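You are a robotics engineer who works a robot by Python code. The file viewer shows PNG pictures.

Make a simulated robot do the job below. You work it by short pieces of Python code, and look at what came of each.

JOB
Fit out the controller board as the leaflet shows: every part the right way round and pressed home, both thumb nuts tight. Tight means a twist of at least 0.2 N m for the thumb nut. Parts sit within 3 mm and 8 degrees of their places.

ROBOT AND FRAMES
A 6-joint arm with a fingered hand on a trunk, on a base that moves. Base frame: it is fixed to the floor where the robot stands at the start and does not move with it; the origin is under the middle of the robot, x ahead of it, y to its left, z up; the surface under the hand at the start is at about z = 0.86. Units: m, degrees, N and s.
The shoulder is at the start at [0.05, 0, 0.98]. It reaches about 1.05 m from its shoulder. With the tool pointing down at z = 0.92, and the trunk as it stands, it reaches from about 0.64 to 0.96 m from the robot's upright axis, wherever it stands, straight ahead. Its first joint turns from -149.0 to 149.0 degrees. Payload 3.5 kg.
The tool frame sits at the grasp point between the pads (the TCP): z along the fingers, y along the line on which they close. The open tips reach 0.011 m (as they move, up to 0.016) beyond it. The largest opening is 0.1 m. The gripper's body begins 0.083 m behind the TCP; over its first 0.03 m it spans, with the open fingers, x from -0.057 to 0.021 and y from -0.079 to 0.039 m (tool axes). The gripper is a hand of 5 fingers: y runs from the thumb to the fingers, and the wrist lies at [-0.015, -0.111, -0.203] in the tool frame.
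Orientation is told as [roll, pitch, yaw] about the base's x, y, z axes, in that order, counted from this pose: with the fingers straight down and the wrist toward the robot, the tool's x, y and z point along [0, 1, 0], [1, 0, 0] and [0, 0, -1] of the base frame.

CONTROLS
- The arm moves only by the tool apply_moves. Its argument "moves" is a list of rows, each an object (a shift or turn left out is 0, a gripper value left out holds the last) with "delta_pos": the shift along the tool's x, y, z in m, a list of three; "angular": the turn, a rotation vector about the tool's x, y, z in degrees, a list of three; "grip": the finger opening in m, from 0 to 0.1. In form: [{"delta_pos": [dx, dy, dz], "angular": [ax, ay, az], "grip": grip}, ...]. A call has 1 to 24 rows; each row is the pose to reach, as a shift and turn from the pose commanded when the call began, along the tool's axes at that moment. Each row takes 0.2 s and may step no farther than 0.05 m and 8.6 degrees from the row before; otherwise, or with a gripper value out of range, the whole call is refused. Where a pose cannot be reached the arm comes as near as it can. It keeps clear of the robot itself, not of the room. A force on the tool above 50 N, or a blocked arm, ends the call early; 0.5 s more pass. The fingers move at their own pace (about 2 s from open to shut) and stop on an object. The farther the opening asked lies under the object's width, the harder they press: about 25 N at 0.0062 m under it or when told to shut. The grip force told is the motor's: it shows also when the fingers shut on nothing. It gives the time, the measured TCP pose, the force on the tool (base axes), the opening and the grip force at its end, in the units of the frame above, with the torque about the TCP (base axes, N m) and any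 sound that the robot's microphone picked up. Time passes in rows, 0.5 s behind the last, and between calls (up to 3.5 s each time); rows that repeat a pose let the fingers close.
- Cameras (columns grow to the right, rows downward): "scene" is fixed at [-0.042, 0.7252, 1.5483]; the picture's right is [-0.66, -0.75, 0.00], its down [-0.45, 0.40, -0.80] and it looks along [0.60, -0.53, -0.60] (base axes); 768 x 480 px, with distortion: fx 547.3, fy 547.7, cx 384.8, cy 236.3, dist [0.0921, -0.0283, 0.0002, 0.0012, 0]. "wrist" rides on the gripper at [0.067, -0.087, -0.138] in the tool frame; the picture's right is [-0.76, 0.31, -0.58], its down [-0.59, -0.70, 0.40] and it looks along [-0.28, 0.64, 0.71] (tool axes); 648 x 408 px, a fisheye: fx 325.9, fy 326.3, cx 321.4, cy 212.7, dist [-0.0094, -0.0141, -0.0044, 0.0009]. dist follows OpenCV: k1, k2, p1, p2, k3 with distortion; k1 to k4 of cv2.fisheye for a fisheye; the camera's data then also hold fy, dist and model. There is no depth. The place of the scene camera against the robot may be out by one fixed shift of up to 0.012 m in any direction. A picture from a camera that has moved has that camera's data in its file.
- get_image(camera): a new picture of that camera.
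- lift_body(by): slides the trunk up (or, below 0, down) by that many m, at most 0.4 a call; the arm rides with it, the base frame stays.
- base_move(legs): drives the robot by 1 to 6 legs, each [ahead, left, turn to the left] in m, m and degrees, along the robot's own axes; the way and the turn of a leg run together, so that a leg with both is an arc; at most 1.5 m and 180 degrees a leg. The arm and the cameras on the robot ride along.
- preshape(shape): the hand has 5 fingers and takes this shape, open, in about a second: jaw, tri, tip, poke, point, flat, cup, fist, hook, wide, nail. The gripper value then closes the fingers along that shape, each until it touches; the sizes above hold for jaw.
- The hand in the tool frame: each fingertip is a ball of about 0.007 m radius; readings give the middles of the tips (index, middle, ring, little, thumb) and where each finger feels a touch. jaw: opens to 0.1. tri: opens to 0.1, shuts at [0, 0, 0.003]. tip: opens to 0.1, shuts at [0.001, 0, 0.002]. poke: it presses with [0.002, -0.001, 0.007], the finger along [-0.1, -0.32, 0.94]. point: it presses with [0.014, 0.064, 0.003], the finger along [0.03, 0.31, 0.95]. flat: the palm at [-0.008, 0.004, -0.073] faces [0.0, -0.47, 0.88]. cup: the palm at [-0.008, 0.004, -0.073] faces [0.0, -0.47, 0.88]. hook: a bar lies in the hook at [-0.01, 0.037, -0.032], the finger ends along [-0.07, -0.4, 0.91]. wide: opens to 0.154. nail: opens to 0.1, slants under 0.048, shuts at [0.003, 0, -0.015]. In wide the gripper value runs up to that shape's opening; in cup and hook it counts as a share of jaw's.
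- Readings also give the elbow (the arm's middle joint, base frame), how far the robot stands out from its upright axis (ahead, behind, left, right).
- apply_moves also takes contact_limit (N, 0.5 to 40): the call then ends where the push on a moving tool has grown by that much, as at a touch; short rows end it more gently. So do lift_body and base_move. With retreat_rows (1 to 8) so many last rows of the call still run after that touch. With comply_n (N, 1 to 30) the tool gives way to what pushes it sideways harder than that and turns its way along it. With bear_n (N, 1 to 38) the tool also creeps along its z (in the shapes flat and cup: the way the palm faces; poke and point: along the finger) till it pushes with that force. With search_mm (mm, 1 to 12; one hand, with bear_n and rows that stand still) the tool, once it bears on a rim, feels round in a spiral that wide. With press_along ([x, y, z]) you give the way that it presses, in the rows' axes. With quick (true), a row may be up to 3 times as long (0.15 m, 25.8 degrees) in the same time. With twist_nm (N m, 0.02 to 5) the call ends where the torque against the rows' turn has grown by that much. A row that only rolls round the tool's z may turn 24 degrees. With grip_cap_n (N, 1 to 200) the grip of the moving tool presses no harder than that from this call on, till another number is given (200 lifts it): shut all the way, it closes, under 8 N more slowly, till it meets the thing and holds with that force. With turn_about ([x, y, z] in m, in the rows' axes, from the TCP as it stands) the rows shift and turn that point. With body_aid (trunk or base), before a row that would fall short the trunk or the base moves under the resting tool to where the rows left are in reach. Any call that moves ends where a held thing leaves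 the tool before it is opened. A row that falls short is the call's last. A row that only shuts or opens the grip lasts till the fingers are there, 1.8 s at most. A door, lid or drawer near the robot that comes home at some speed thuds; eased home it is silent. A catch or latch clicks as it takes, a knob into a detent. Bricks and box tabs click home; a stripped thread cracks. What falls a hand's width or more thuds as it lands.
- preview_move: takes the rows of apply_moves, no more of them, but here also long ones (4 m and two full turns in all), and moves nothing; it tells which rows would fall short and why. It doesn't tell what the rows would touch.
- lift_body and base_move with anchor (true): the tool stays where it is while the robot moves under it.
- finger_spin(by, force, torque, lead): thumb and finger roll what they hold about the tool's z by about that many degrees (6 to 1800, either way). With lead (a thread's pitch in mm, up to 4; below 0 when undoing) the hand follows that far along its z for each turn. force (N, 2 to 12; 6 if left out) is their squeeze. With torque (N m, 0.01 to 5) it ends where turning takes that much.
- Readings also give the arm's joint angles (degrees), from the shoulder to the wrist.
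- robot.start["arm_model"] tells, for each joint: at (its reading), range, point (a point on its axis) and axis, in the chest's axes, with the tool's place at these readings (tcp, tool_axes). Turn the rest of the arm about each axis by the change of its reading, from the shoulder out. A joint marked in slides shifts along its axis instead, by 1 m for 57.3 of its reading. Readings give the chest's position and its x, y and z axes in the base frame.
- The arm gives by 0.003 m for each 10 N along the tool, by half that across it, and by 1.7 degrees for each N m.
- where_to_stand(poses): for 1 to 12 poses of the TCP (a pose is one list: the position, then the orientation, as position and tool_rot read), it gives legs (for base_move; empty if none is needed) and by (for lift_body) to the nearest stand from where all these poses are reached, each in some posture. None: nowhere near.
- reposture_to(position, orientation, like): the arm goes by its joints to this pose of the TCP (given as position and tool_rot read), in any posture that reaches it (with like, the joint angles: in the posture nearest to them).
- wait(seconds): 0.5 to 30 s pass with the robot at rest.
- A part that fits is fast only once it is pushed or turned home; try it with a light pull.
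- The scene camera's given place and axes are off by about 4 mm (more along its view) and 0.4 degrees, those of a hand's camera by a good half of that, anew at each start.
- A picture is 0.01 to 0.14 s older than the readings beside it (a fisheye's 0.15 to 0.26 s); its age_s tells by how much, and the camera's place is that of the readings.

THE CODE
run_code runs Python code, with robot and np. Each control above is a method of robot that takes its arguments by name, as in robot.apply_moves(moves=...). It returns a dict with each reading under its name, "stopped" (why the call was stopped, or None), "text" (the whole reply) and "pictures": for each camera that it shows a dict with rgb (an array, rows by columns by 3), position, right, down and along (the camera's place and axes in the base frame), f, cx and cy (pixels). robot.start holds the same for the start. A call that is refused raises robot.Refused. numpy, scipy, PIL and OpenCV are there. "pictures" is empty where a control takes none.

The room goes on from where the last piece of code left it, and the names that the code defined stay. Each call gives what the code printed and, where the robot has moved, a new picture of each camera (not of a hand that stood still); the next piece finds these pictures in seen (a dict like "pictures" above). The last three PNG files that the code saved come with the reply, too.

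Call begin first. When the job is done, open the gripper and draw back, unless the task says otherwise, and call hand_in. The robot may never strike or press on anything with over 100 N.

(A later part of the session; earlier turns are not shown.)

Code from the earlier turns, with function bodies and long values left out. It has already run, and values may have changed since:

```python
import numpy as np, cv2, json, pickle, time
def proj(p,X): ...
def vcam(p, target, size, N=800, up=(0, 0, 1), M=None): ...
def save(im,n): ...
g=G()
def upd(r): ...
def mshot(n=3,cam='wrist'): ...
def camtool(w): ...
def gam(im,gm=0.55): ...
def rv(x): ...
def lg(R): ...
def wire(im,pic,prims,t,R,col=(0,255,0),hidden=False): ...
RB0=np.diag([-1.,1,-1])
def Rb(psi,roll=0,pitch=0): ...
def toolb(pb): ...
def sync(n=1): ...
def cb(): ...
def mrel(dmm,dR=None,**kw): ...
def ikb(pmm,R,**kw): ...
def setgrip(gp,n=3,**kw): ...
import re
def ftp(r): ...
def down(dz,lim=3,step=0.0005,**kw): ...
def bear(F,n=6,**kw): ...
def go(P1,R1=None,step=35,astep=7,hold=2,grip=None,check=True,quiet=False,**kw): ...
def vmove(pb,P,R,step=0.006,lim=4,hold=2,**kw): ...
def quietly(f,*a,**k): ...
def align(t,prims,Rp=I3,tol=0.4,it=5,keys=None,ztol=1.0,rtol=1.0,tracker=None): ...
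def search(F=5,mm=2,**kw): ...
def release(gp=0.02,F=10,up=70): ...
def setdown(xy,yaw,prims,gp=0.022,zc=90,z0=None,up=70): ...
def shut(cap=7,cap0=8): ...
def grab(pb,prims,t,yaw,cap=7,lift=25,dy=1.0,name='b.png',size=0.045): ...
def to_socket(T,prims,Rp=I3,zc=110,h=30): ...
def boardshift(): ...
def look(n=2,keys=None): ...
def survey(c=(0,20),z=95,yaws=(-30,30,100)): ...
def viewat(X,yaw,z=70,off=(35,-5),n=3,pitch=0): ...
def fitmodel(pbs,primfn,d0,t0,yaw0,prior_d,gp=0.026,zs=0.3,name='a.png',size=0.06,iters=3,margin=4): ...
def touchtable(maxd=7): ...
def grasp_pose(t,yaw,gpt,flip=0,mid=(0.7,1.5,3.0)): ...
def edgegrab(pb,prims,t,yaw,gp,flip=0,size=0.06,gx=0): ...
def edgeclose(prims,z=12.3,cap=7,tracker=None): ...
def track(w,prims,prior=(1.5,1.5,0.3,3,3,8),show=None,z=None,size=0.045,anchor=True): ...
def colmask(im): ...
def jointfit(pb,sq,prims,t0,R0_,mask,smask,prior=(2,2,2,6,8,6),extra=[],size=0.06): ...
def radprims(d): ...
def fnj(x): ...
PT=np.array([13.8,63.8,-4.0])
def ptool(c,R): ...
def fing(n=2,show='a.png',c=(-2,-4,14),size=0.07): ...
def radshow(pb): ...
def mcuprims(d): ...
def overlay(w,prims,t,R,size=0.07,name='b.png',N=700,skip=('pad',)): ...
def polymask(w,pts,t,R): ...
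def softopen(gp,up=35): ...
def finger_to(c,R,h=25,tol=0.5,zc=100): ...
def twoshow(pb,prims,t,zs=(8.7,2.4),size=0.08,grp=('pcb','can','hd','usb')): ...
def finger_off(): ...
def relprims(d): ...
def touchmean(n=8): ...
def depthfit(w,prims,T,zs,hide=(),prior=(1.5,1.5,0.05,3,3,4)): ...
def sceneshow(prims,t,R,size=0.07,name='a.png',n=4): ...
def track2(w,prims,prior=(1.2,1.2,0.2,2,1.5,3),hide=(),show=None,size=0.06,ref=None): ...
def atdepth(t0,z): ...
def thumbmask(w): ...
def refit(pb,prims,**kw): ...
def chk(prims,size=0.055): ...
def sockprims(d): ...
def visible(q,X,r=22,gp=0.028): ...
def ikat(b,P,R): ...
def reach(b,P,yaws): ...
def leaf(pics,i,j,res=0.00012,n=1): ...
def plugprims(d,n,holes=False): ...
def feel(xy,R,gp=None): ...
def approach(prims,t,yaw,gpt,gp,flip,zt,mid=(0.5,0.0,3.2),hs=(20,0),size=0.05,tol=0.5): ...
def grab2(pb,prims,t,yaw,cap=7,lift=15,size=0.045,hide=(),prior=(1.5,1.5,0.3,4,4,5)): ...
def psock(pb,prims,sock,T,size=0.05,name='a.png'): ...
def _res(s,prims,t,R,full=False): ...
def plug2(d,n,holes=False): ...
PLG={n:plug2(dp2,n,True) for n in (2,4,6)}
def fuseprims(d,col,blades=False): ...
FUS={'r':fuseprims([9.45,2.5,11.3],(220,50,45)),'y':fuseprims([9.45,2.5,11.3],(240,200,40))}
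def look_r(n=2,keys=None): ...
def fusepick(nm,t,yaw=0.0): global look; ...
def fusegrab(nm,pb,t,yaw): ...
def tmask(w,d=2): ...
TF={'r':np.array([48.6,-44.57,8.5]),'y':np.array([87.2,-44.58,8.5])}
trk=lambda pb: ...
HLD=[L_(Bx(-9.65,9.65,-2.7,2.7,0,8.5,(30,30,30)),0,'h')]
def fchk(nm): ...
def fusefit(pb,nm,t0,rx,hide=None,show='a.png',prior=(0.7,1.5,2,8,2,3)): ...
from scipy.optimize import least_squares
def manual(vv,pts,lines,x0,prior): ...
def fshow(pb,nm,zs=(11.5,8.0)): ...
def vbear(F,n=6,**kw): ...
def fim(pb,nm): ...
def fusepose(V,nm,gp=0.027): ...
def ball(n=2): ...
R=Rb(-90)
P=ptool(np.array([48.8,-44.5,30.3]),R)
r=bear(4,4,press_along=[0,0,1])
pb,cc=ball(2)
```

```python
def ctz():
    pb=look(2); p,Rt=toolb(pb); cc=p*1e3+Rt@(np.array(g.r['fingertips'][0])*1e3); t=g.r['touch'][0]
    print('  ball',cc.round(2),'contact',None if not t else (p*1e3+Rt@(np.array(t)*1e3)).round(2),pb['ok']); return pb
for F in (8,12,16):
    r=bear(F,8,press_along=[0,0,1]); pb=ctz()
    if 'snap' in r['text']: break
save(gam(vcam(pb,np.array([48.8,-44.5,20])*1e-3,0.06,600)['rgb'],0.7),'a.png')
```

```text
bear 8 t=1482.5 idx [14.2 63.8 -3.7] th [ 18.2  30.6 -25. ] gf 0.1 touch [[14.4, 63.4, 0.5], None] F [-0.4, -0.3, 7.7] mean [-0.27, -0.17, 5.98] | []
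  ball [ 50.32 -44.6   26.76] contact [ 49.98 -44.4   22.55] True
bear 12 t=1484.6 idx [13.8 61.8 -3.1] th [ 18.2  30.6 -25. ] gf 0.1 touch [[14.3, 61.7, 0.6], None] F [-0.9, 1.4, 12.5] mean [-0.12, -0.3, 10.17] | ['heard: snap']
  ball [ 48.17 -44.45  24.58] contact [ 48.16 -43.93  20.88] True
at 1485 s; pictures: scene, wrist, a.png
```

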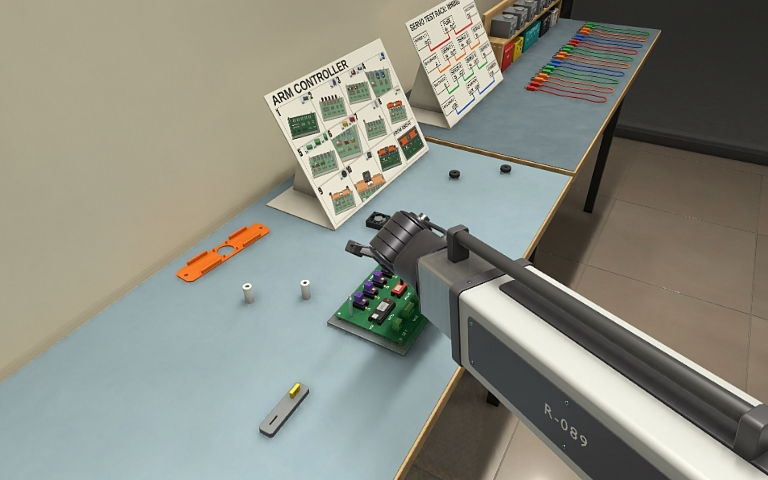

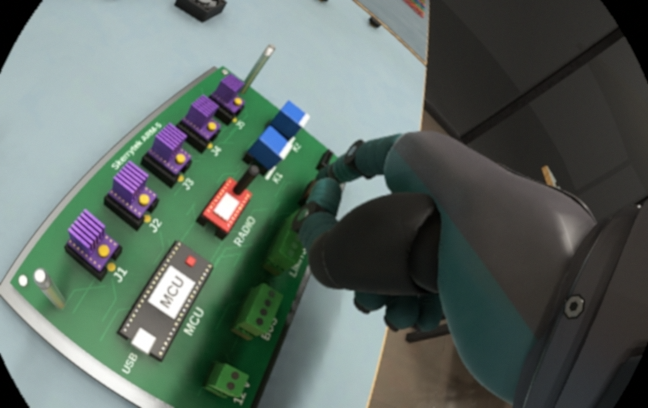

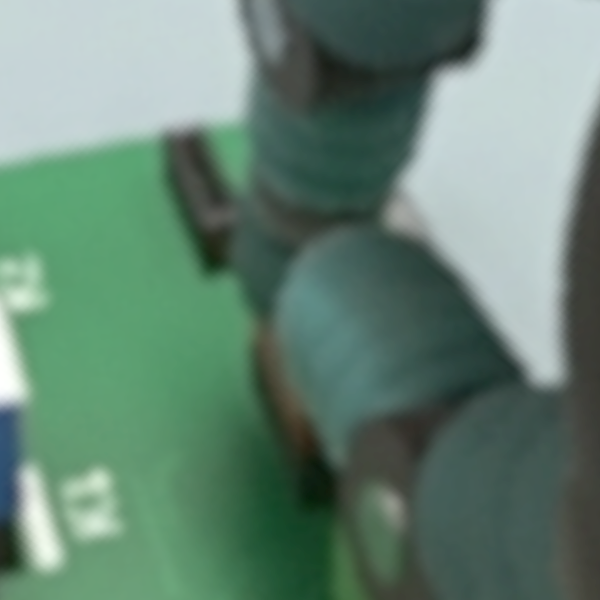

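```python
r=bear(16,6,press_along=[0,0,1]); pb=ctz()
r=mrel([0,0,8],hold=0,quiet=True,step=0.002); r=mrel([0,0,25],hold=1,quiet=True,step=0.01); sync(1)
pb=look(3); save(gam(vcam(pb,np.array([30,-44.5,12])*1e-3,0.10,700)['rgb'],0.6),'a.png')
print(PLG[6])
```

```text
bear 16 t=1486.0 idx [14.  62.4 -4.7] th [ 18.2  30.6 -25. ] gf 0.0 touch [[14.1, 62.6, 0.0], None] F [-1.1, 2.2, 14.3] mean [-0.65, 1.65, 13.41] | []
  ball [ 48.15 -43.97  25.16] contact [ 48.49 -43.84  20.47] True
[{'t': 'b', 'poly': array([[-0.0148, -0.0033],
       [ 0.0148, -0.0033],
       [ 0.0148,  0.0033],
       [-0.0148,  0.0033]]), 'z0': 0.0, 'z1': np.float64(0.006884310820769534), 'col': array([ 70., 140.,  70.]), 'lay': 0, 'flat': False, 'grp': 'tongue'}, {'t': 'b', 'poly': array([[-0.0155, -0.0058],
       [ 0.0155, -0.0058],
       [ 0.0155,  0.0058],
       [-0.0155,  0.0058]]), 'z0': np.float64(0.006884310820769534), 'z1': np.float64(0.019035204261949126), 'col': array([110., 200., 110.]), 'lay': 1, 'flat': False, 'grp': 'body'}, {'t': 'c', 'poly': array([[-0.0107, -0.    ],
       [-0.011 ,  0.0012],
       [-0.0121,  0.0019],
       [-0.0133,  0.0019],
       [-0.0144,  0.0012],
       [-0.0147, -0.    ],
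       [-0.0144, -0.0012],
       [-0.0133, -0.0019],
       [-0.0121, -0.0019],
       [-0.011 , -0.0012]]), 'z0': np.float64(0.019714453254024888), 'z1': np.float64(0.01991445325402489), 'col': array([240., 240., 230.]), 'lay': 2, 'flat': True, 'grp': 'screw'}, {'t': 'b', 'poly': array([[-0.0143, -0.0059],
       [-0.0111, -0.0059],
       [-0.0111, -0.0058],
       [-0.0143, -0.0058]]), 'z0': np.float64(0.009157948363669368), 'z1': np.float64(0.01372275066163211), 'col': array([20., 30., 20.]), 'lay': 2, 'flat': True, 'grp': 'hole'}, {'t': 'c', 'poly': array([[-0.0056, -0.    ],
       [-0.006 ,  0.0012],
       [-0.007 ,  0.0019],
       [-0.0083,  0.0019],
       [-0.0093,  0.0012],
       [-0.0097, -0.    ],
       [-0.0093, -0.0012],
       [-0.0083, -0.0019],
       [-0.007 , -0.0019],
       [-0.006 , -0.0012]]), 'z0': np.float64(0.019714453254024888), 'z1': np.float64(0.01991445325402489), 'col': array([240., 240., 230.]), 'lay': 2, 'flat': True, 'grp': 'screw'}, {'t': 'b', 'poly': array([[-0.0092, -0.0059],
       [-0.0061, -0.0059],
       [-0.0061, -0.0058],
       [-0.0092, -0.0058]]), 'z0': np.float64(0.009157948363669368), 'z1': np.float64(0.01372275066163211), 'col': array([20., 30., 20.]), 'lay': 2, 'flat': True, 'grp': 'hole'}, {'t': 'c', 'poly': array([[-0.0005, -0.    ],
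       [-0.0009,  0.0012],
       [-0.0019,  0.0019],
       [-0.0032,  0.0019],
       [-0.0042,  0.0012],
       [-0.0046, -0.    ],
       [-0.0042, -0.0012],
       [-0.0032, -0.0019],
       [-0.0019, -0.0019],
       [-0.0009, -0.0012]]), 'z0': np.float64(0.019714453254024888), 'z1': np.float64(0.01991445325402489), 'col': array([240., 240., 230.]), 'lay': 2, 'flat': True, 'grp': 'screw'}, {'t': 'b', 'poly': array([[-0.0041, -0.0059],
       [-0.001 , -0.0059],
       [-0.001 , -0.0058],
       [-0.0041, -0.0058]]), 'z0': np.float64(0.009157948363669368), 'z1': np.float64(0.01372275066163211), 'col': array([20., 30., 20.]), 'lay': 2, 'flat': True, 'grp': 'hole'}, {'t': 'c', 'poly': array([[ 0.0046, -0.    ],
       [ 0.0042,  0.0012],
       [ 0.0032,  0.0019],
       [ 0.0019,  0.0019],
       [ 0.0009,  0.0012],
       [ 0.0005, -0.    ],
       [ 0.0009, -0.0012],
       [ 0.0019, -0.0019],
       [ 0.0032, -0.0019],
       [ 0.0042, -0.0012]]), 'z0': np.float64(0.019714453254024888), 'z1': np.float64(0.01991445325402489), 'col': array([240., 240., 230.]), 'lay': 2, 'flat': True, 'grp': 'screw'}, {'t': 'b', 'poly': array([[ 0.001 , -0.0059],
       [ 0.0041, -0.0059],
       [ 0.0041, -0.0058],
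       [ 0.001 , -0.0058]]), 'z0': np.float64(0.009157948363669368), 'z1': np.float64(0.01372275066163211), 'col': array([20., 30., 20.]), 'lay': 2, 'flat': True, 'grp': 'hole'}, {'t': 'c', 'poly': array([[ 0.0097, -0.    ],
       [ 0.0093,  0.0012],
       [ 0.0083,  0.0019],
       [ 0.007 ,  0.0019],
       [ 0.006 ,  0.0012],
       [ 0.0056, -0.    ],
       [ 0.006 , -0.0012],
       [ 0.007 , -0.0019],
       [ 0.0083, -0.0019],
       [ 0.0093, -0.0012]]), 'z0': np.float64(0.019714453254024888), 'z1': np.float64(0.01991445325402489), 'col': array([240., 240., 230.]), 'lay': 2, 'flat': True, 'grp': 'screw'}, {'t': 'b', 'poly': array([[ 0.0061, -0.0059],
       [ 0.0092, -0.0059],
       [ 0.0092, -0.0058],
       [ 0.0061, -0.0058]]), 'z0': np.float64(0.009157948363669368), 'z1': np.float64(0.01372275066163211), 'col': array([20., 30., 20.]), 'lay': 2, 'flat': True, 'grp': 'hole'}, {'t': 'c', 'poly': array([[ 0.0147, -0.    ],
       [ 0.0144,  0.0012],
       [ 0.0133,  0.0019],
       [ 0.0121,  0.0019],
       [ 0.011 ,  0.0012],
       [ 0.0107, -0.    ],
       [ 0.011 , -0.0012],
       [ 0.0121, -0.0019],
       [ 0.0133, -0.0019],
       [ 0.0144, -0.0012]]), 'z0': np.float64(0.019714453254024888), 'z1': np.float64(0.01991445325402489), 'col': array([240., 240., 230.]), 'lay': 2, 'flat': True, 'grp': 'screw'}, {'t': 'b', 'poly': array([[ 0.0111, -0.0059],
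       [ 0.0143, -0.0059],
       [ 0.0143, -0.0058],
       [ 0.0111, -0.0058]]), 'z0': np.float64(0.009157948363669368), 'z1': np.float64(0.01372275066163211), 'col': array([20., 30., 20.]), 'lay': 2, 'flat': True, 'grp': 'hole'}]
at 1489 s; pictures: scene, wrist, a.png
```

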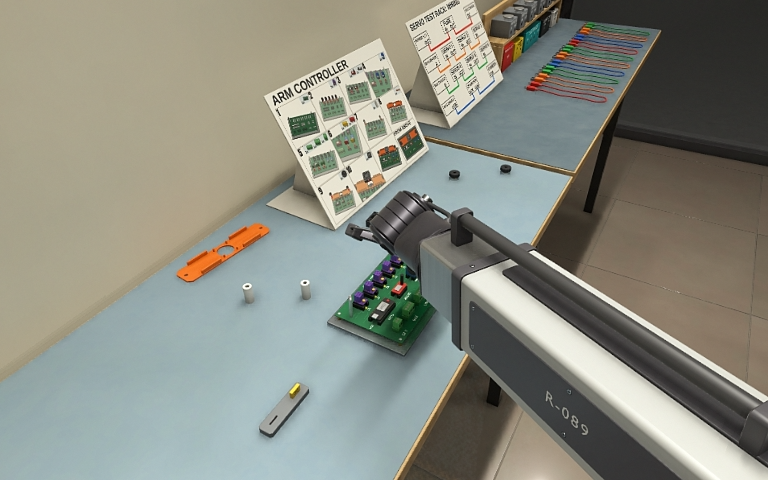

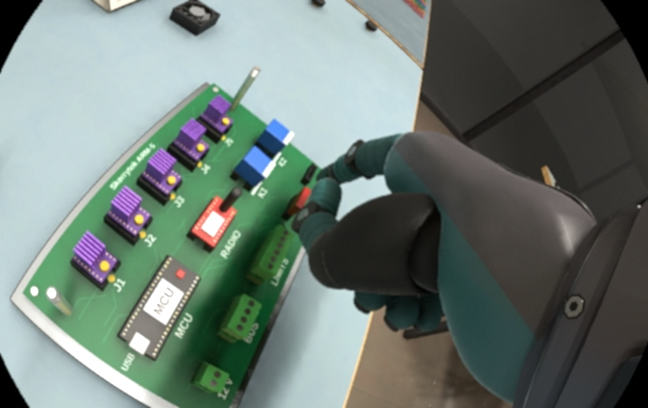

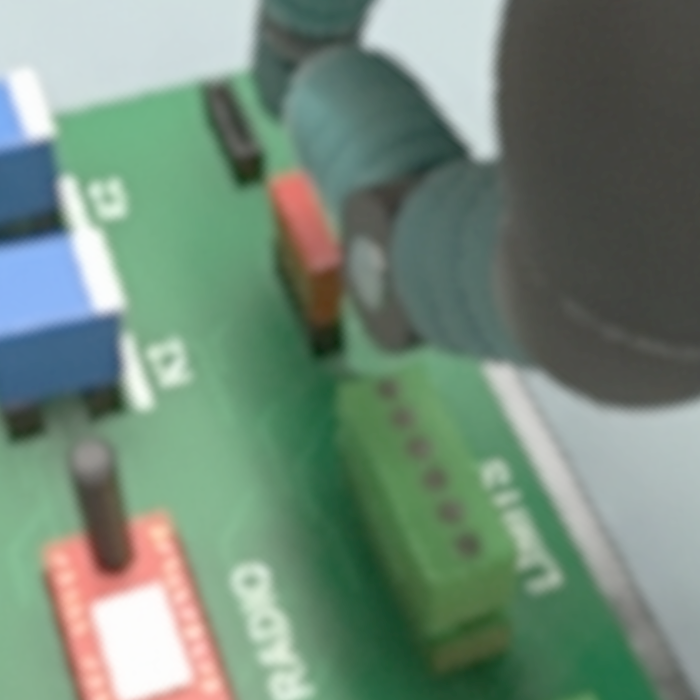

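```python
PT=np.array([14.0,62.8,-3.8])
for X in (1.9,-44.7,-83.2):
    for yw in (-90,-60,-45,0):
        R=Rb(yw); P=ptool(np.array([X,-44.5,28.5]),R); print(X,yw,ikb(P,R))
```

```text
1.9 -90 {'yaw': -27.5, 'el': -9.7, 'L': 0.518, 'bend': 65.9, 'ok': True}
1.9 -60 {'yaw': -36.5, 'el': -10.7, 'L': 0.468, 'bend': 46.3, 'ok': False}
1.9 -45 {'yaw': -42.2, 'el': -10.8, 'L': 0.466, 'bend': 42.3, 'ok': False}
1.9 0 {'yaw': -54.9, 'el': -9.2, 'L': 0.543, 'bend': 62.0, 'ok': True}
-44.7 -90 {'yaw': -22.6, 'el': -10.1, 'L': 0.499, 'bend': 68.4, 'ok': True}
-44.7 -60 {'yaw': -31.5, 'el': -11.4, 'L': 0.443, 'bend': 47.5, 'ok': False}
-44.7 -45 {'yaw': -37.6, 'el': -11.5, 'L': 0.436, 'bend': 41.9, 'ok': False}
-44.7 0 {'yaw': -51.8, 'el': -9.9, 'L': 0.507, 'bend': 59.8, 'ok': True}
-83.2 -90 {'yaw': -18.4, 'el': -10.4, 'L': 0.485, 'bend': 70.7, 'ok': True}
-83.2 -60 {'yaw': -27.0, 'el': -11.9, 'L': 0.424, 'bend': 48.8, 'ok': False}
-83.2 -45 {'yaw': -33.3, 'el': -12.2, 'L': 0.414, 'bend': 41.9, 'ok': False}
-83.2 0 {'yaw': -48.9, 'el': -10.5, 'L': 0.477, 'bend': 57.7, 'ok': False}
at 1489 s; pictures: none, as the robot has not moved
```

```python
def fpress(X,Y,ztop,R,Fs=(12,),h=25):
    pb=finger_to([X,Y,ztop+7],R,h=h)
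    r=down(8,lim=1.5,step=0.0005); r=bear(3,4,press_along=[0,0,1]); ctz()
    for F in Fs:
        r=bear(F,8,press_along=[0,0,1]); pb=ctz()
    r=mrel([0,0,8],hold=0,quiet=True,step=0.002); r=mrel([0,0,25],hold=1,quiet=True,step=0.01); sync(1)
    return pb
for X in (1.9,-44.7,-83.2):
    print('plug',X); pb=fpress(X,-44.5,21.5,Rb(-90))
```

```text
plug 1.9
ball [  1.67 -44.67  32.26] True t=1492.6 idx [13.8 62.3 -3.7] th [ 18.2  30.6 -25. ] gf 0.1 touch None F [-0.3, -0.9, -0.7]
stopped: stopped in row 13: the force on the tool changed by as much as was asked; the commanded po
t=1495.7 idx [13.2 60.4 -2.9] th [ 18.2  30.6 -25. ] gf 0.1 touch [[13.6, 62.7, 3.1], None] F [0.0, 0.0, 1.4] Fb [0.  0.  1.4] []
bear 3 t=1497.0 idx [13.2 60.4 -2.9] th [ 18.2  30.6 -25. ] gf 0.1 touch [[14.4, 61.9, 1.9], None] F [-0.5, 1.3, 3.0] mean [0.39, 0.56, 1.92] | []
  ball [ -0.5  -45.77  25.85] contact [  1.02 -44.56  21.05] True
bear 12 t=1498.9 idx [13.2 63.8 -4.6] th [ 18.2  30.6 -25. ] gf 0.1 touch [[13.7, 63.3, -0.6], None] F [-1.0, 2.7, 12.7] mean [-1.08, 1.67, 8.43] | []
  ball [  2.73 -45.29  26.17] contact [  2.32 -44.77  22.16] True
plug -44.7
ball [-44.82 -44.57  31.93] True t=1506.3 idx [14.2 62.  -3.7] th [ 18.2  30.6 -25. ] gf 0.0 touch None F [-0.5, 0.5, -0.3]
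stopped: stopped in row 14: the force on the tool changed by as much as was asked; the commanded po
t=1509.6 idx [14.8 63.1 -2.3] th [ 18.2  30.6 -25. ] gf 0.0 touch [[14.1, 62.9, 1.8], None] F [-1.9, 0.9, 1.9] Fb [-1.5 -1.5  1.9] []
bear 3 t=1510.7 idx [13.9 60.8 -4.8] th [ 18.2  30.6 -25. ] gf 0.2 touch [[13.5, 61.7, 0.2], None] F [0.3, 0.9, 3.0] mean [0.03, 0.2, 1.81] | []
  ball [-46.63 -44.49  28.47] contact [-45.72 -44.89  23.48] True
bear 12 t=1512.5 idx [14.6 63.6 -3.2] th [ 18.2  30.6 -25. ] gf 0.0 touch [[13.9, 62.9, 0.4], None] F [-1.2, 2.0, 12.4] mean [-0.37, 1.3, 8.96] | []
  ball [-43.89 -43.97  25.07] contact [-44.5  -44.65  21.45] True
plug -83.2
Traceback (most recent call last):
  File "code216", line 9, in <module>
    print('plug',X); pb=fpress(X,-44.5,21.5,Rb(-90))
                        ~~~~~~^^^^^^^^^^^^^^^^^^^^^^
  File "code216", line 2, in fpress
    pb=finger_to([X,Y,ztop+7],R,h=h)
  File "code136", line 7, in finger_to
    go(P+[0,0,h],R,step=15,quiet=True); pb=look(2); assert pb['ok']
    ~~^^^^^^^^^^^^^^^^^^^^^^^^^^^^^^^^
RuntimeError: out of reach {'yaw': -18.4, 'el': -7.5, 'L': 0.482, 'bend': 73.0, 'ok': False}
at 1515 s; pictures: scene, wrist
```

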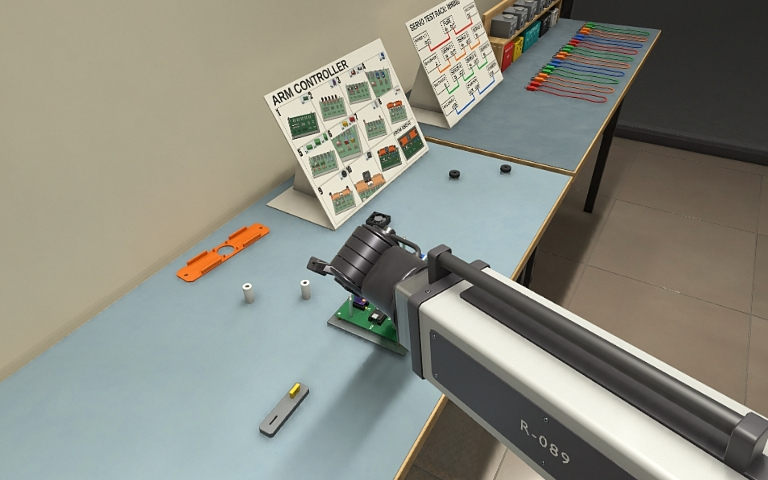

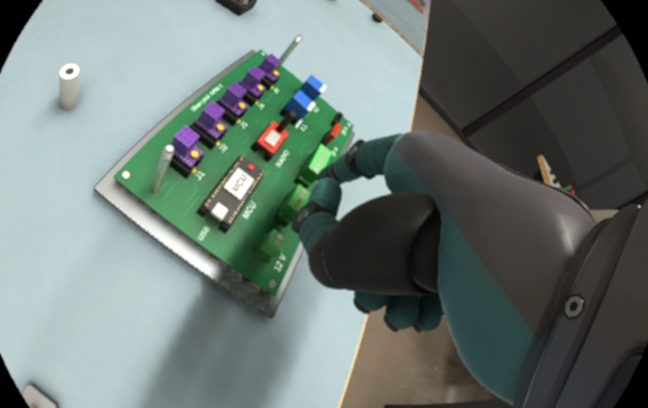

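```python
P0,R0_=cb(); go([P0[0]+40,P0[1],100],R0_,quiet=True,check=False,hold=1)
r=upd(robot.preshape(shape='tip')); r=setgrip(0.027,4,grip_cap_n=7); print(ftp(r))
for yw in (90,-90):
    for P in ([-260,32,0],[-260,32,60],[87.2,-44.6,22],[87.2,-44.6,70]):
        print(yw,P,ikb(np.array(P,float),Rb(yw)))
```

```text
t=1519.2 idx [-0.4 20.2  4.2] th [  0.7 -21.2   2.8] gf 0.1 touch None F [-0.1, -0.4, -0.5]
90 [-260, 32, 0] {'yaw': -24.3, 'el': -10.1, 'L': 0.641, 'bend': 96.0, 'ok': True}
90 [-260, 32, 60] {'yaw': -24.3, 'el': -4.7, 'L': 0.633, 'bend': 100.4, 'ok': True}
90 [87.2, -44.6, 22] {'yaw': -50.6, 'el': -6.6, 'L': 0.79, 'bend': 111.8, 'ok': True}
90 [87.2, -44.6, 70] {'yaw': -50.6, 'el': -3.1, 'L': 0.786, 'bend': 114.9, 'ok': False}
-90 [-260, 32, 0] {'yaw': -3.9, 'el': -11.6, 'L': 0.557, 'bend': 78.4, 'ok': True}
-90 [-260, 32, 60] {'yaw': -3.9, 'el': -5.5, 'L': 0.548, 'bend': 83.2, 'ok': True}
-90 [87.2, -44.6, 22] {'yaw': -39.4, 'el': -8.5, 'L': 0.612, 'bend': 60.3, 'ok': True}
-90 [87.2, -44.6, 70] {'yaw': -39.4, 'el': -4.0, 'L': 0.607, 'bend': 64.1, 'ok': True}
at 1519 s; pictures: scene, wrist
```

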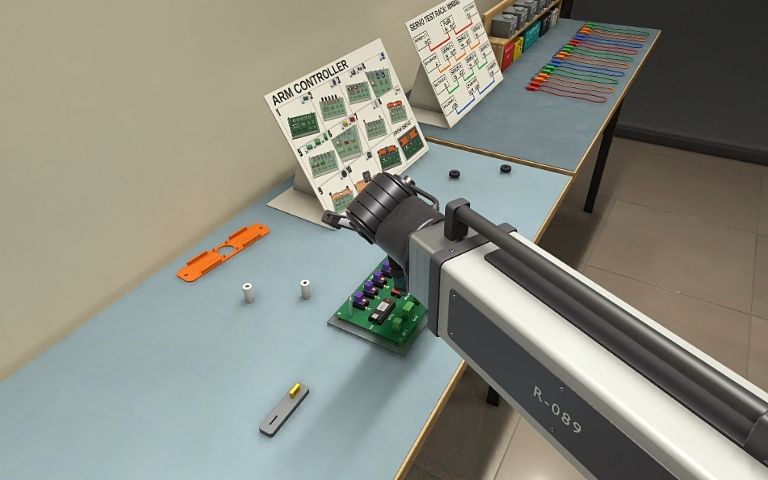

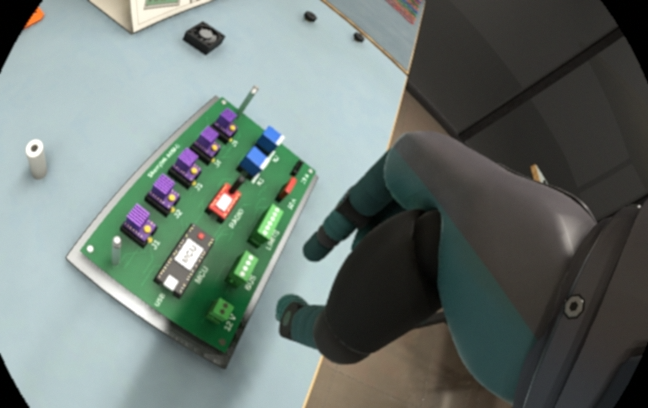

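```python
P0,R0_=cb(); go([-260,32,100],Rb(-90),quiet=True,hold=0)
pb,t,yaw,zt=fusepick('y',[-260.2,31.8])
```

```text
{'yaw': -4.3, 'el': -11.0, 'L': 0.555, 'bend': 78.6, 'ok': True}
ground pose [-261.45   30.74  -10.28] yaw -1.0 sd [0.17 0.1  0.1  0.76] [7.4] reading
ground pose [-261.25   30.73  -10.3 ] yaw -1.4 sd [0.21 0.14 0.1  1.12] [3.3] reading
ground pose [-260.84   29.72  -10.3 ] yaw -3.4 sd [0.27 0.18 0.1  1.43] [3.] reading
ground pose [-260.57   29.19  -10.29] yaw -1.3 sd [0.22 0.13 0.1  1.02] [4.] reading
ground pose [-260.89   29.2   -10.3 ] yaw -0.3 sd [0.22 0.14 0.1  1.05] [3.7] reading
ground pose [-260.9   29.2  -10.3] yaw -0.2 sd [0.22 0.14 0.1  1.05] [3.7] reading
left to go (tool axes) [-0.37 -0.16 -0.7 ] [-0.2  0.1  3.4] t=1527.4 idx [-0.1 21.   3.9] th [  0.4 -21.5   2.8] gf 0.1 touch None F [0.2, 1.0, 0.6]
stopped: stopped in row 7: the force on the tool changed by as much as was asked; the commanded pos
t=1529.2 idx [-0.1 21.   3.9] th [  0.4 -21.5   2.8] gf 0.1 touch [None, [3.5, -23.9, 12.2]] F [0.0, 0.7, 0.3] Fb [-0.7  0.2  0.3] []
bear 2 t=1530.2 idx [-0.1 21.   3.9] th [  0.4 -21.5   2.8] gf 0.0 touch [None, [4.1, -23.4, 11.6]] F [0.5, 1.3, 2.4] mean [0.07, 0.43, 1.55] | []
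strip at -9.45 [[0.0041, -0.0234, 0.0116]]
ground pose [-261.27   28.53   -9.44] yaw 1.3 sd [0.26 0.13 0.1  0.94] [4.1] reading
in tool [-0.02  0.14 11.17]
at 1530 s; pictures: scene, wrist, a.png
```

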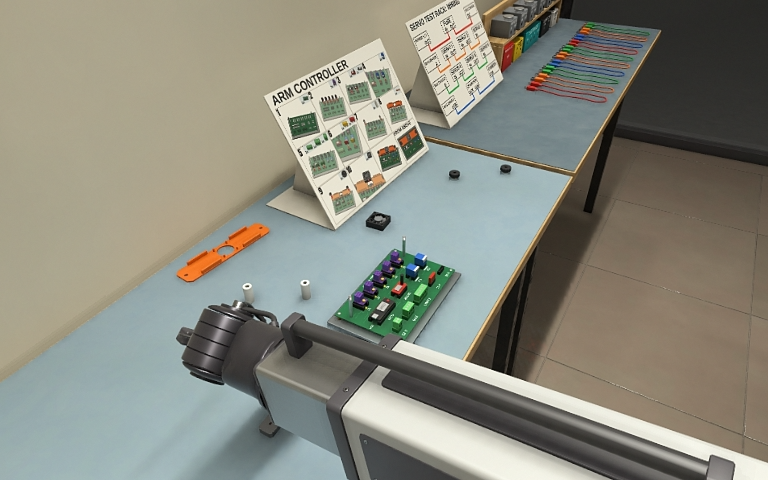

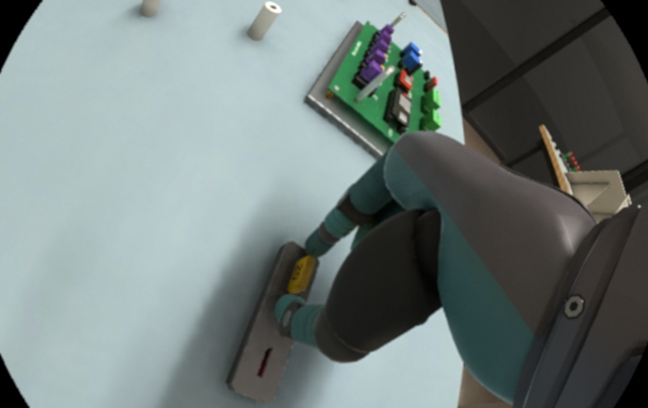

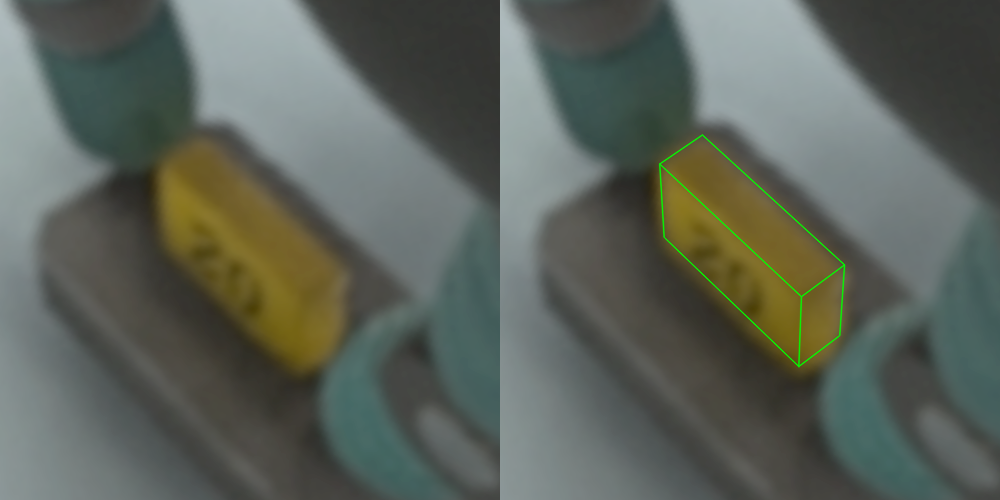

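```python
w=fusegrab('y',pb,t,yaw)
g.ref=(g.tH.copy(),g.RH.copy()); print(g.ref[0],lg(g.RH@RB0))
g.mask=thumbmask(w)
track2(w,FUS['y'],prior=(1.2,1.2,0.5,3,3,4),show='a.png',size=0.05); print(g.tH,lg(g.RH@g.ref[1].T))
```

```text
t=1530.9 idx [-0.1 21.   3.9] th [  0.4 -21.5   2.8] gf 0.0 touch [None, [3.2, -23.9, 12.2]] F [0.2, 0.5, 1.0]
[-0.0193  0.1438 11.1742]
t=1533.0 idx [ 1.  12.5  2.8] th [ -0.3 -14.1   2.9] gf 7.8 touch [[0.9, 9.1, 2.4], [1.7, -12.0, 4.2]] F [1.5, -1.1, 1.5]
t=1533.9 idx [ 1.  12.5  2.8] th [ -0.3 -14.1   2.9] gf 6.7 touch [[0.7, 9.4, 3.4], [1.0, -10.6, 3.4]] F [-0.1, -0.2, 1.4]
t=1535.2 idx [ 1.  12.5  2.8] th [  1.3 -15.9   3. ] gf 7.2 touch [[1.4, 8.7, 2.8], [1.4, -9.7, 2.7]] F [-0.3, 0.2, -0.2] None
t=1537.3 idx [ 1.  12.5  2.8] th [  1.3 -15.9   3. ] gf 6.6 touch [[1.6, 9.2, 3.8], [1.1, -9.7, 3.0]] F [0.6, -0.7, 0.1] None
[-0.0193  0.1438 11.1742] [ -0.6277  -0.9338 -94.9593]
held dx [ 0.67 -0.52  0.5   8.22 -2.06  7.17] sd [0.21 0.34 0.47 1.2  0.04 0.61] e [7.4] t [ 0.43 -1.62 11.56] rot vs nominal [  7.3   4.2 -87.7]
[ 0.4326 -1.6186 11.5604] [ 8.2218 -2.064   7.1724]
at 1537 s; pictures: scene, wrist, a.png
```

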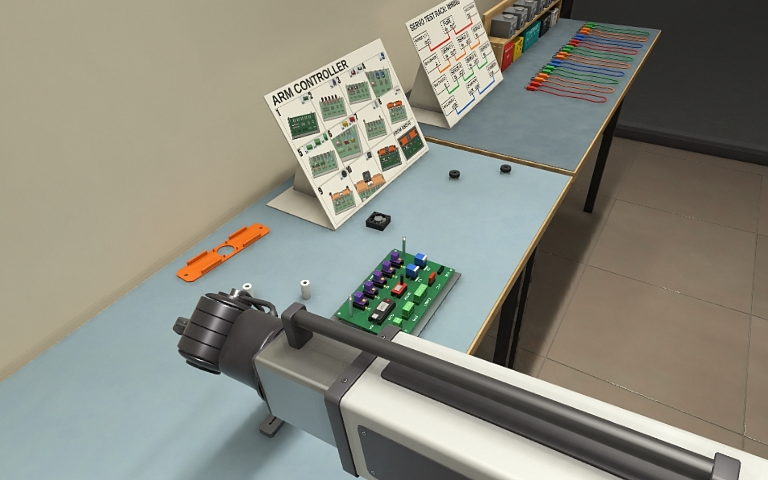

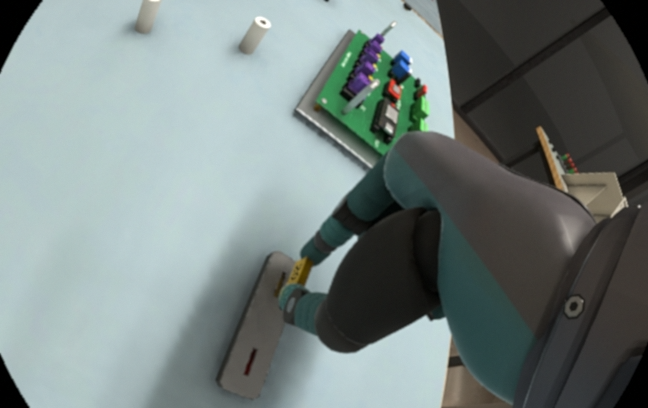

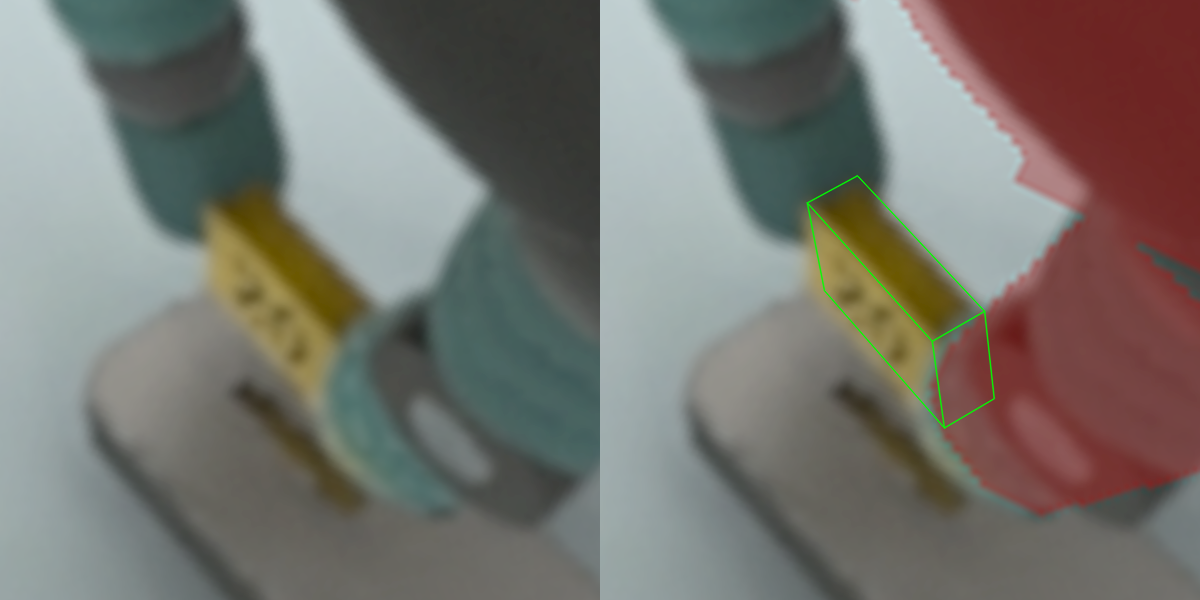

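```python
P0,R0_=cb(); go([P0[0],P0[1],70],R0_,quiet=True,check=False,hold=0); go([-215,-20,75],Rb(-90),quiet=True,hold=2)
w=mshot(4); print(ftp(g.r)); g.mask=tmask(w,1); g.flex=False
print(FUS['y'])
track2(w,FUS['y'],prior=(1.2,1.2,0.5,3,3,4),show='a.png',size=0.04); print(g.tH,lg(g.RH@g.ref[1].T))
```

```text
t=1539.3 idx [ 1.  12.5  2.8] th [ -0.5 -15.1   3.7] gf 6.5 touch [[1.0, 8.4, 3.5], [0.3, -10.5, 2.9]] F [1.3, -0.1, -0.2]
[{'t': 'b', 'poly': array([[-0.0095, -0.0025],
       [ 0.0095, -0.0025],
       [ 0.0095,  0.0025],
       [-0.0095,  0.0025]]), 'z0': 0.0, 'z1': 0.011300000000000001, 'col': array([240., 200.,  40.]), 'lay': 1, 'flat': False, 'grp': 'body'}]
held dx [ 0.37 -0.27  0.71  6.38  1.45  3.78] sd [0.2  0.31 0.45 1.02 0.44 0.5 ] e [17.7] t [ 0.59 -1.06 11.84] rot vs nominal [  3.    5.4 -91.1]
[ 0.5856 -1.0599 11.8415] [6.381  1.4454 3.7808]
at 1539 s; pictures: scene, wrist, a.png
```

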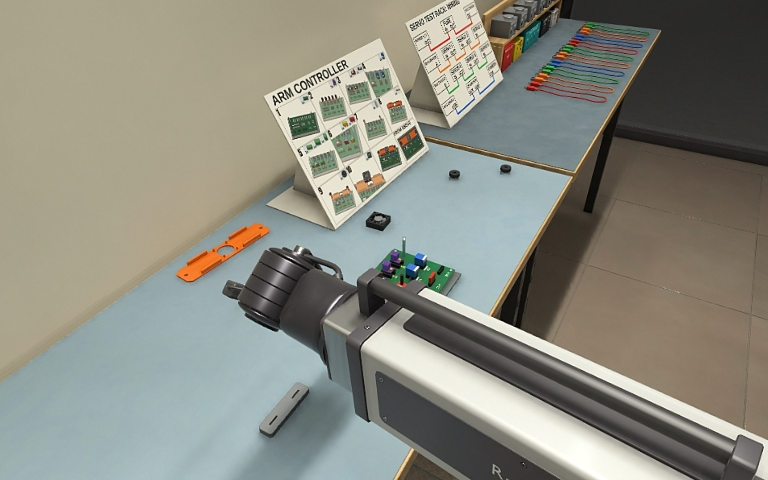

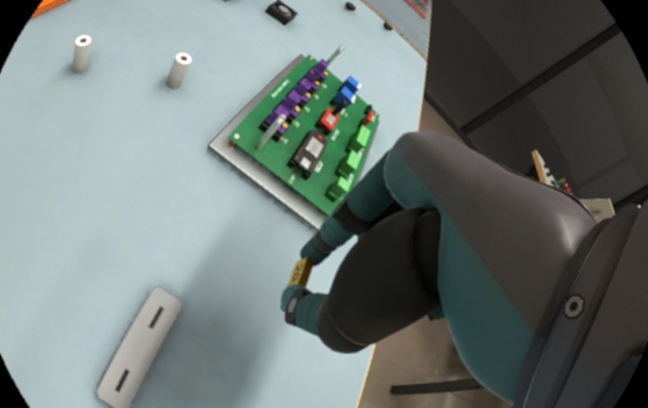

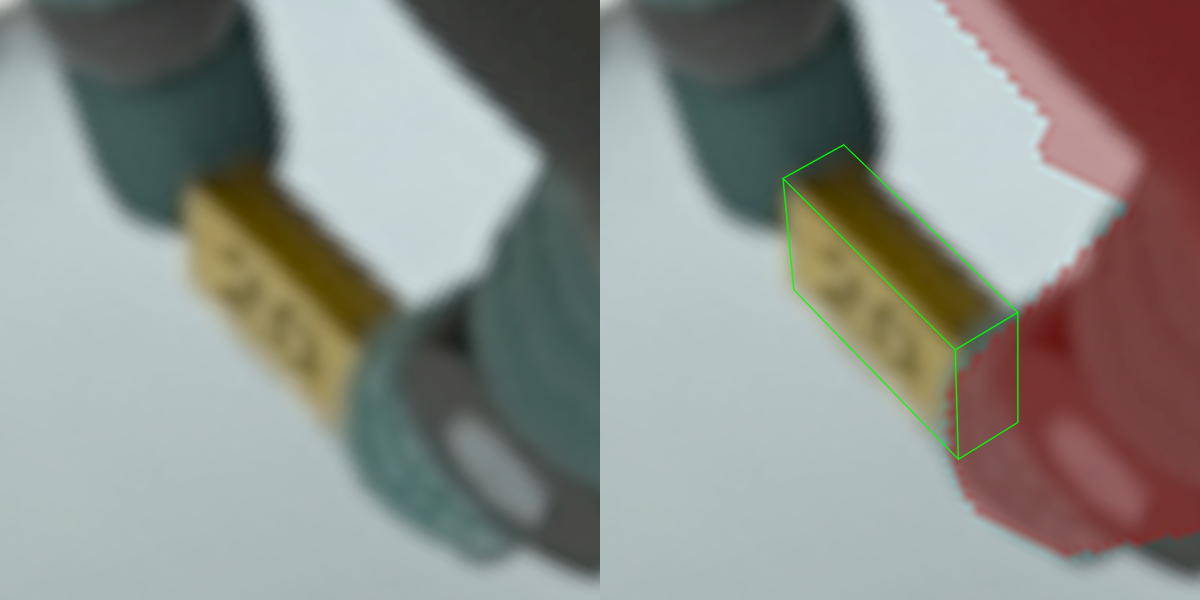

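```python
from scipy.ndimage import map_coordinates, gaussian_filter1d
def edgefit(w,edges,t0,R0_,prior,piv=(0.5,0,3.0),size=0.04,iters=3,show='a.png',prims=None,span=1.2):
    """edges: list of (A,B,f0,f1,chan,sign) in part frame mm; pose in tool frame"""
    ct=camtool(w); piv=np.array(piv,float); x=np.zeros(6)
    def fn(x): R=rv(x[3:]); return piv+R@(np.array(t0)-piv)+x[:3],R@R0_
    vv=vcam(ct,np.array(t0)*1e-3+R0_@np.array([0,0,0.005]),size,600); im=vv['rgb'].astype(float); ppm=600/(size*1e3)
    for it in range(iters):
        t,R=fn(x); obs=[]
        for A,B,f0,f1,ch in edges:
            A=np.array(A,float);B=np.array(B,float); a,b=proj(vv,(np.array([A,B])@R.T+t)*1e-3); n=np.array([-(b-a)[1],(b-a)[0]]); n/=np.linalg.norm(n)
            F=im@np.array(ch,float); L=np.linalg.norm(b-a)*(f1-f0); k=max(2,int(L/ppm/1.5))
            for f in np.linspace(f0,f1,k):
                c=a+(b-a)*f; s=np.arange(-span*ppm,span*ppm+.1); u=(b-a)/np.linalg.norm(b-a)
                pr=np.mean([map_coordinates(F,[c[1]+n[1]*s+u[1]*o,c[0]+n[0]*s+u[0]*o],order=1) for o in (-8,-4,0,4,8)],0)
                gr=abs(gaussian_filter1d(pr,3,order=1)); j=gr.argmax(); m=gr>0.6*gr[j]; sc=(gr*s*m).sum()/(gr*m).sum()
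                obs.append((A,B,c+n*sc))
        def r(x):
            t,R=fn(x); o=[]
            for A,B,uv in obs:
                a,b=proj(vv,(np.array([A,B])@R.T+t)*1e-3); n=np.array([-(b-a)[1],(b-a)[0]]); o.append((uv-a)@n/np.linalg.norm(n)/ppm/0.2)
            return np.r_[o,x/np.array(prior)]
        s=least_squares(r,x,loss='soft_l1'); x=s.x
    t,R=fn(x); sd=np.sqrt(np.diag(np.linalg.inv(s.jac.T@s.jac)))
    print('edgefit dx',x.round(2),'sd',sd.round(2),'rms %.2f'%(0.2*np.sqrt(np.mean(s.fun[:-6]**2))),'t',t.round(2),'rot',lg(R@R0_.T).round(1))
    if show:
        i1=gam(vv['rgb'],0.7); i2=wire(i1.copy(),vv,prims,t*1e-3,R)
        for A,B,uv in obs: cv2.circle(i2,(int(uv[0]),int(uv[1])),3,(255,0,0),-1)
        save(np.hstack([i1,i2]),show)
    return t,R
print(g.ref[1].round(2))
YB=(0.5,0.5,-1)
RN=Rb(-90).T
def FE(L=9.45,H=11.3,W=2.5): return [((-L,W,H),(L,W,H),0.2,0.9,(0.5,0.5,0)),((-L,-W,H),(L,-W,H),0.15,0.7,(0,0,1)),((-L,W,0),(L,W,0),0.25,0.92,YB),((L,W,0),(L,W,H),0.12,0.45,YB),((L,W,0),(L,W,H),0.6,0.9,(1,0,0)),((L,W,H),(L,-W,H),0.25,0.75,(1,0,-1))]
t,R=edgefit(w,FE(),[0.5,-1,11.5],RN,(1,1,0.7,4,4,4),piv=(0.5,-1,3),prims=FUS['y'])
```

```text
[[ 0.09  1.    0.  ]
 [ 1.   -0.09 -0.02]
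 [-0.02  0.   -1.  ]]
edgefit dx [-0.34 -0.2   0.53 -0.75  2.88 -3.82] sd [0.33 0.58 0.78 2.5  0.69 1.29] rms 0.20 t [ 0.59 -1.1  12.02] rot [-0.7  2.9 -3.8]
at 1539 s; pictures: a.png
```

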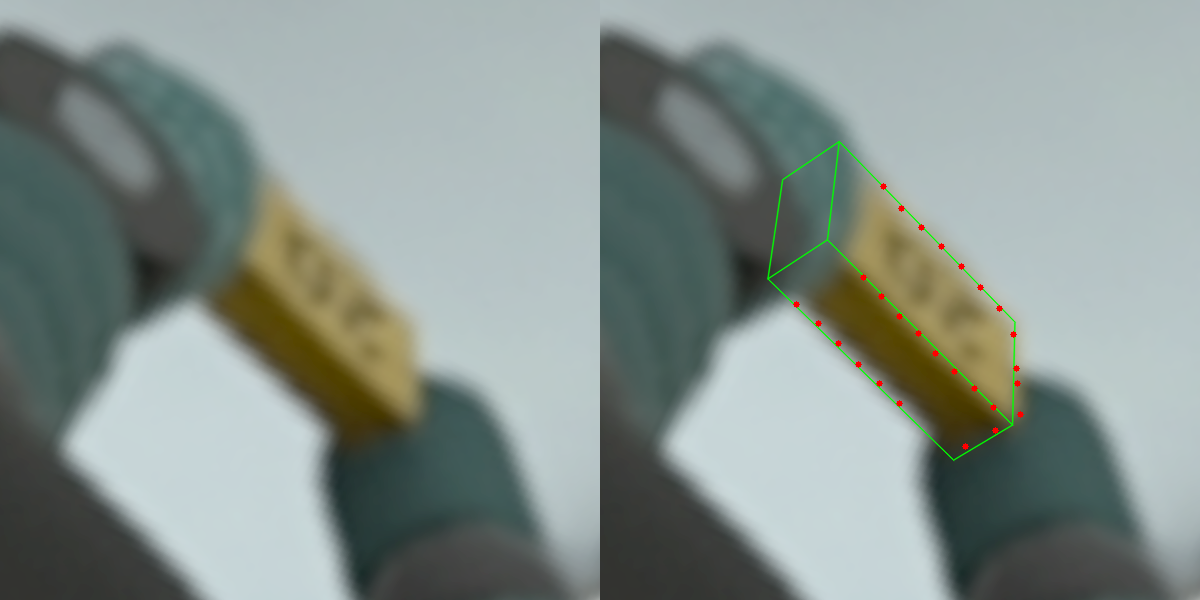

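```python
def ftrack(w,show=None):
    t,R=edgefit(w,FE(),[0.5,-1,11.8],rv([0,0.5,-2.5])@RN,(1,1,0.5,2,1.0,2),piv=(0.5,-1,3),prims=FUS['y'],show=show); g.tH,g.RH=t,R
ftrack(w)
T=np.array(TF['y'])
to_socket(T+[0,0,9.5],FUS['y'],zc=85,h=20)
pb=align(T+[0,0,14],FUS['y'],tracker=ftrack,it=2,rtol=1.5)
pb=align(T+[0,0,9.5],FUS['y'],tracker=ftrack,it=4,rtol=1.5)
ftrack(pb,'b.png'); print(HLD)
psock(pb,FUS['y'],HLD,T,size=0.04)
```

```text
edgefit dx [-0.25 -0.14  0.19 -0.24  2.08 -1.09] sd [0.22 0.43 0.51 1.64 0.68 0.96] rms 0.20 t [ 0.57 -1.11 11.99] rot [-0.2  2.1 -1.1]
at [ 88.7 -44.8  49.1] yaw -93.6 F [0.3, -0.3, -0.4] gf 6.8
Traceback (most recent call last):
  File "code222", line 6, in <module>
    pb=align(T+[0,0,14],FUS['y'],tracker=ftrack,it=2,rtol=1.5)
  File "code51", line 7, in align
    pb=look(2,keys); assert pb['ok']
  File "code70", line 3, in look
    w=mshot(n); pb,ok=loc(w,keys,srch=0.007,verbose=False); pb['ok']=ok
                      ~~~^^^^^^^^^^^^^^^^^^^^^^^^^^^^^^^^^
  File "code17", line 34, in match
    for k,f in FE.items():
               ^^^^^^^^
AttributeError: 'function' object has no attribute 'items'
at 1544 s; pictures: scene, wrist
```

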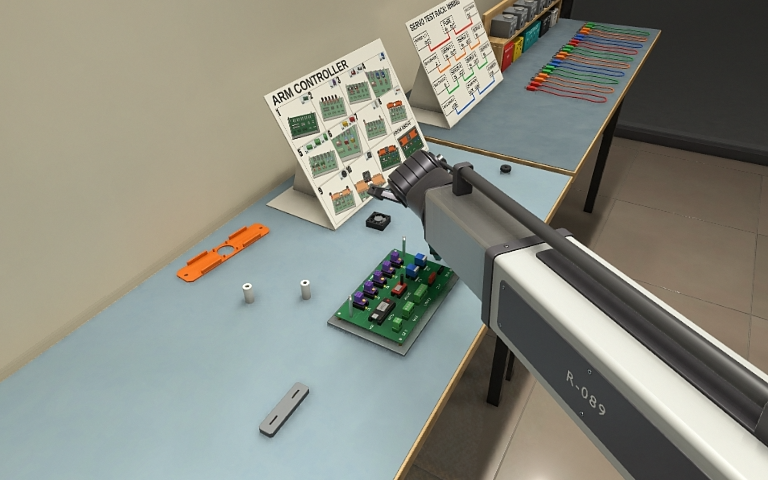

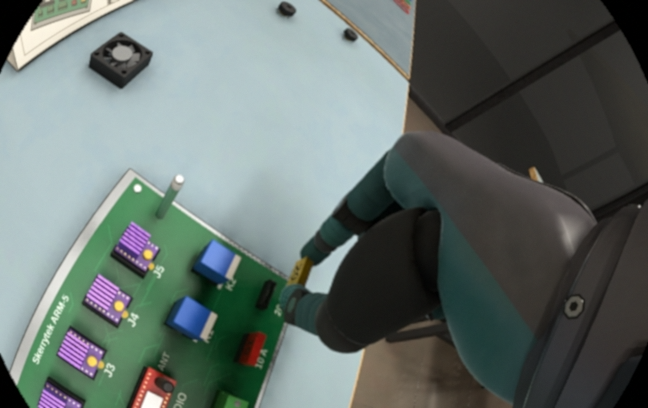

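```python
FEDG=FE
import linecache
ks=[k for k in linecache.cache if k.startswith('code')]
print(len(ks))
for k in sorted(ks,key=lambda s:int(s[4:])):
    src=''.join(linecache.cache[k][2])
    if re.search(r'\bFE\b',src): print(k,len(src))
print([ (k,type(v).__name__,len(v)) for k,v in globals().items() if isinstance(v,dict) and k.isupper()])
```

```text
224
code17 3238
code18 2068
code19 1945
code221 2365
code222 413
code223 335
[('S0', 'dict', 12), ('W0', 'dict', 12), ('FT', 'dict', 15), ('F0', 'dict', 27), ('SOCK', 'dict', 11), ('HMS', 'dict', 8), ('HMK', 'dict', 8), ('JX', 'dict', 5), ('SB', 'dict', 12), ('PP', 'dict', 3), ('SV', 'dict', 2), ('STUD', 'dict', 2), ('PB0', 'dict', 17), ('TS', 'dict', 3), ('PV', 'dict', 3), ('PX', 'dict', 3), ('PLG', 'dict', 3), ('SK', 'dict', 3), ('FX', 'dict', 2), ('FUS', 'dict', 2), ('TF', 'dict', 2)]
at 1544 s; pictures: none, as the robot has not moved
```

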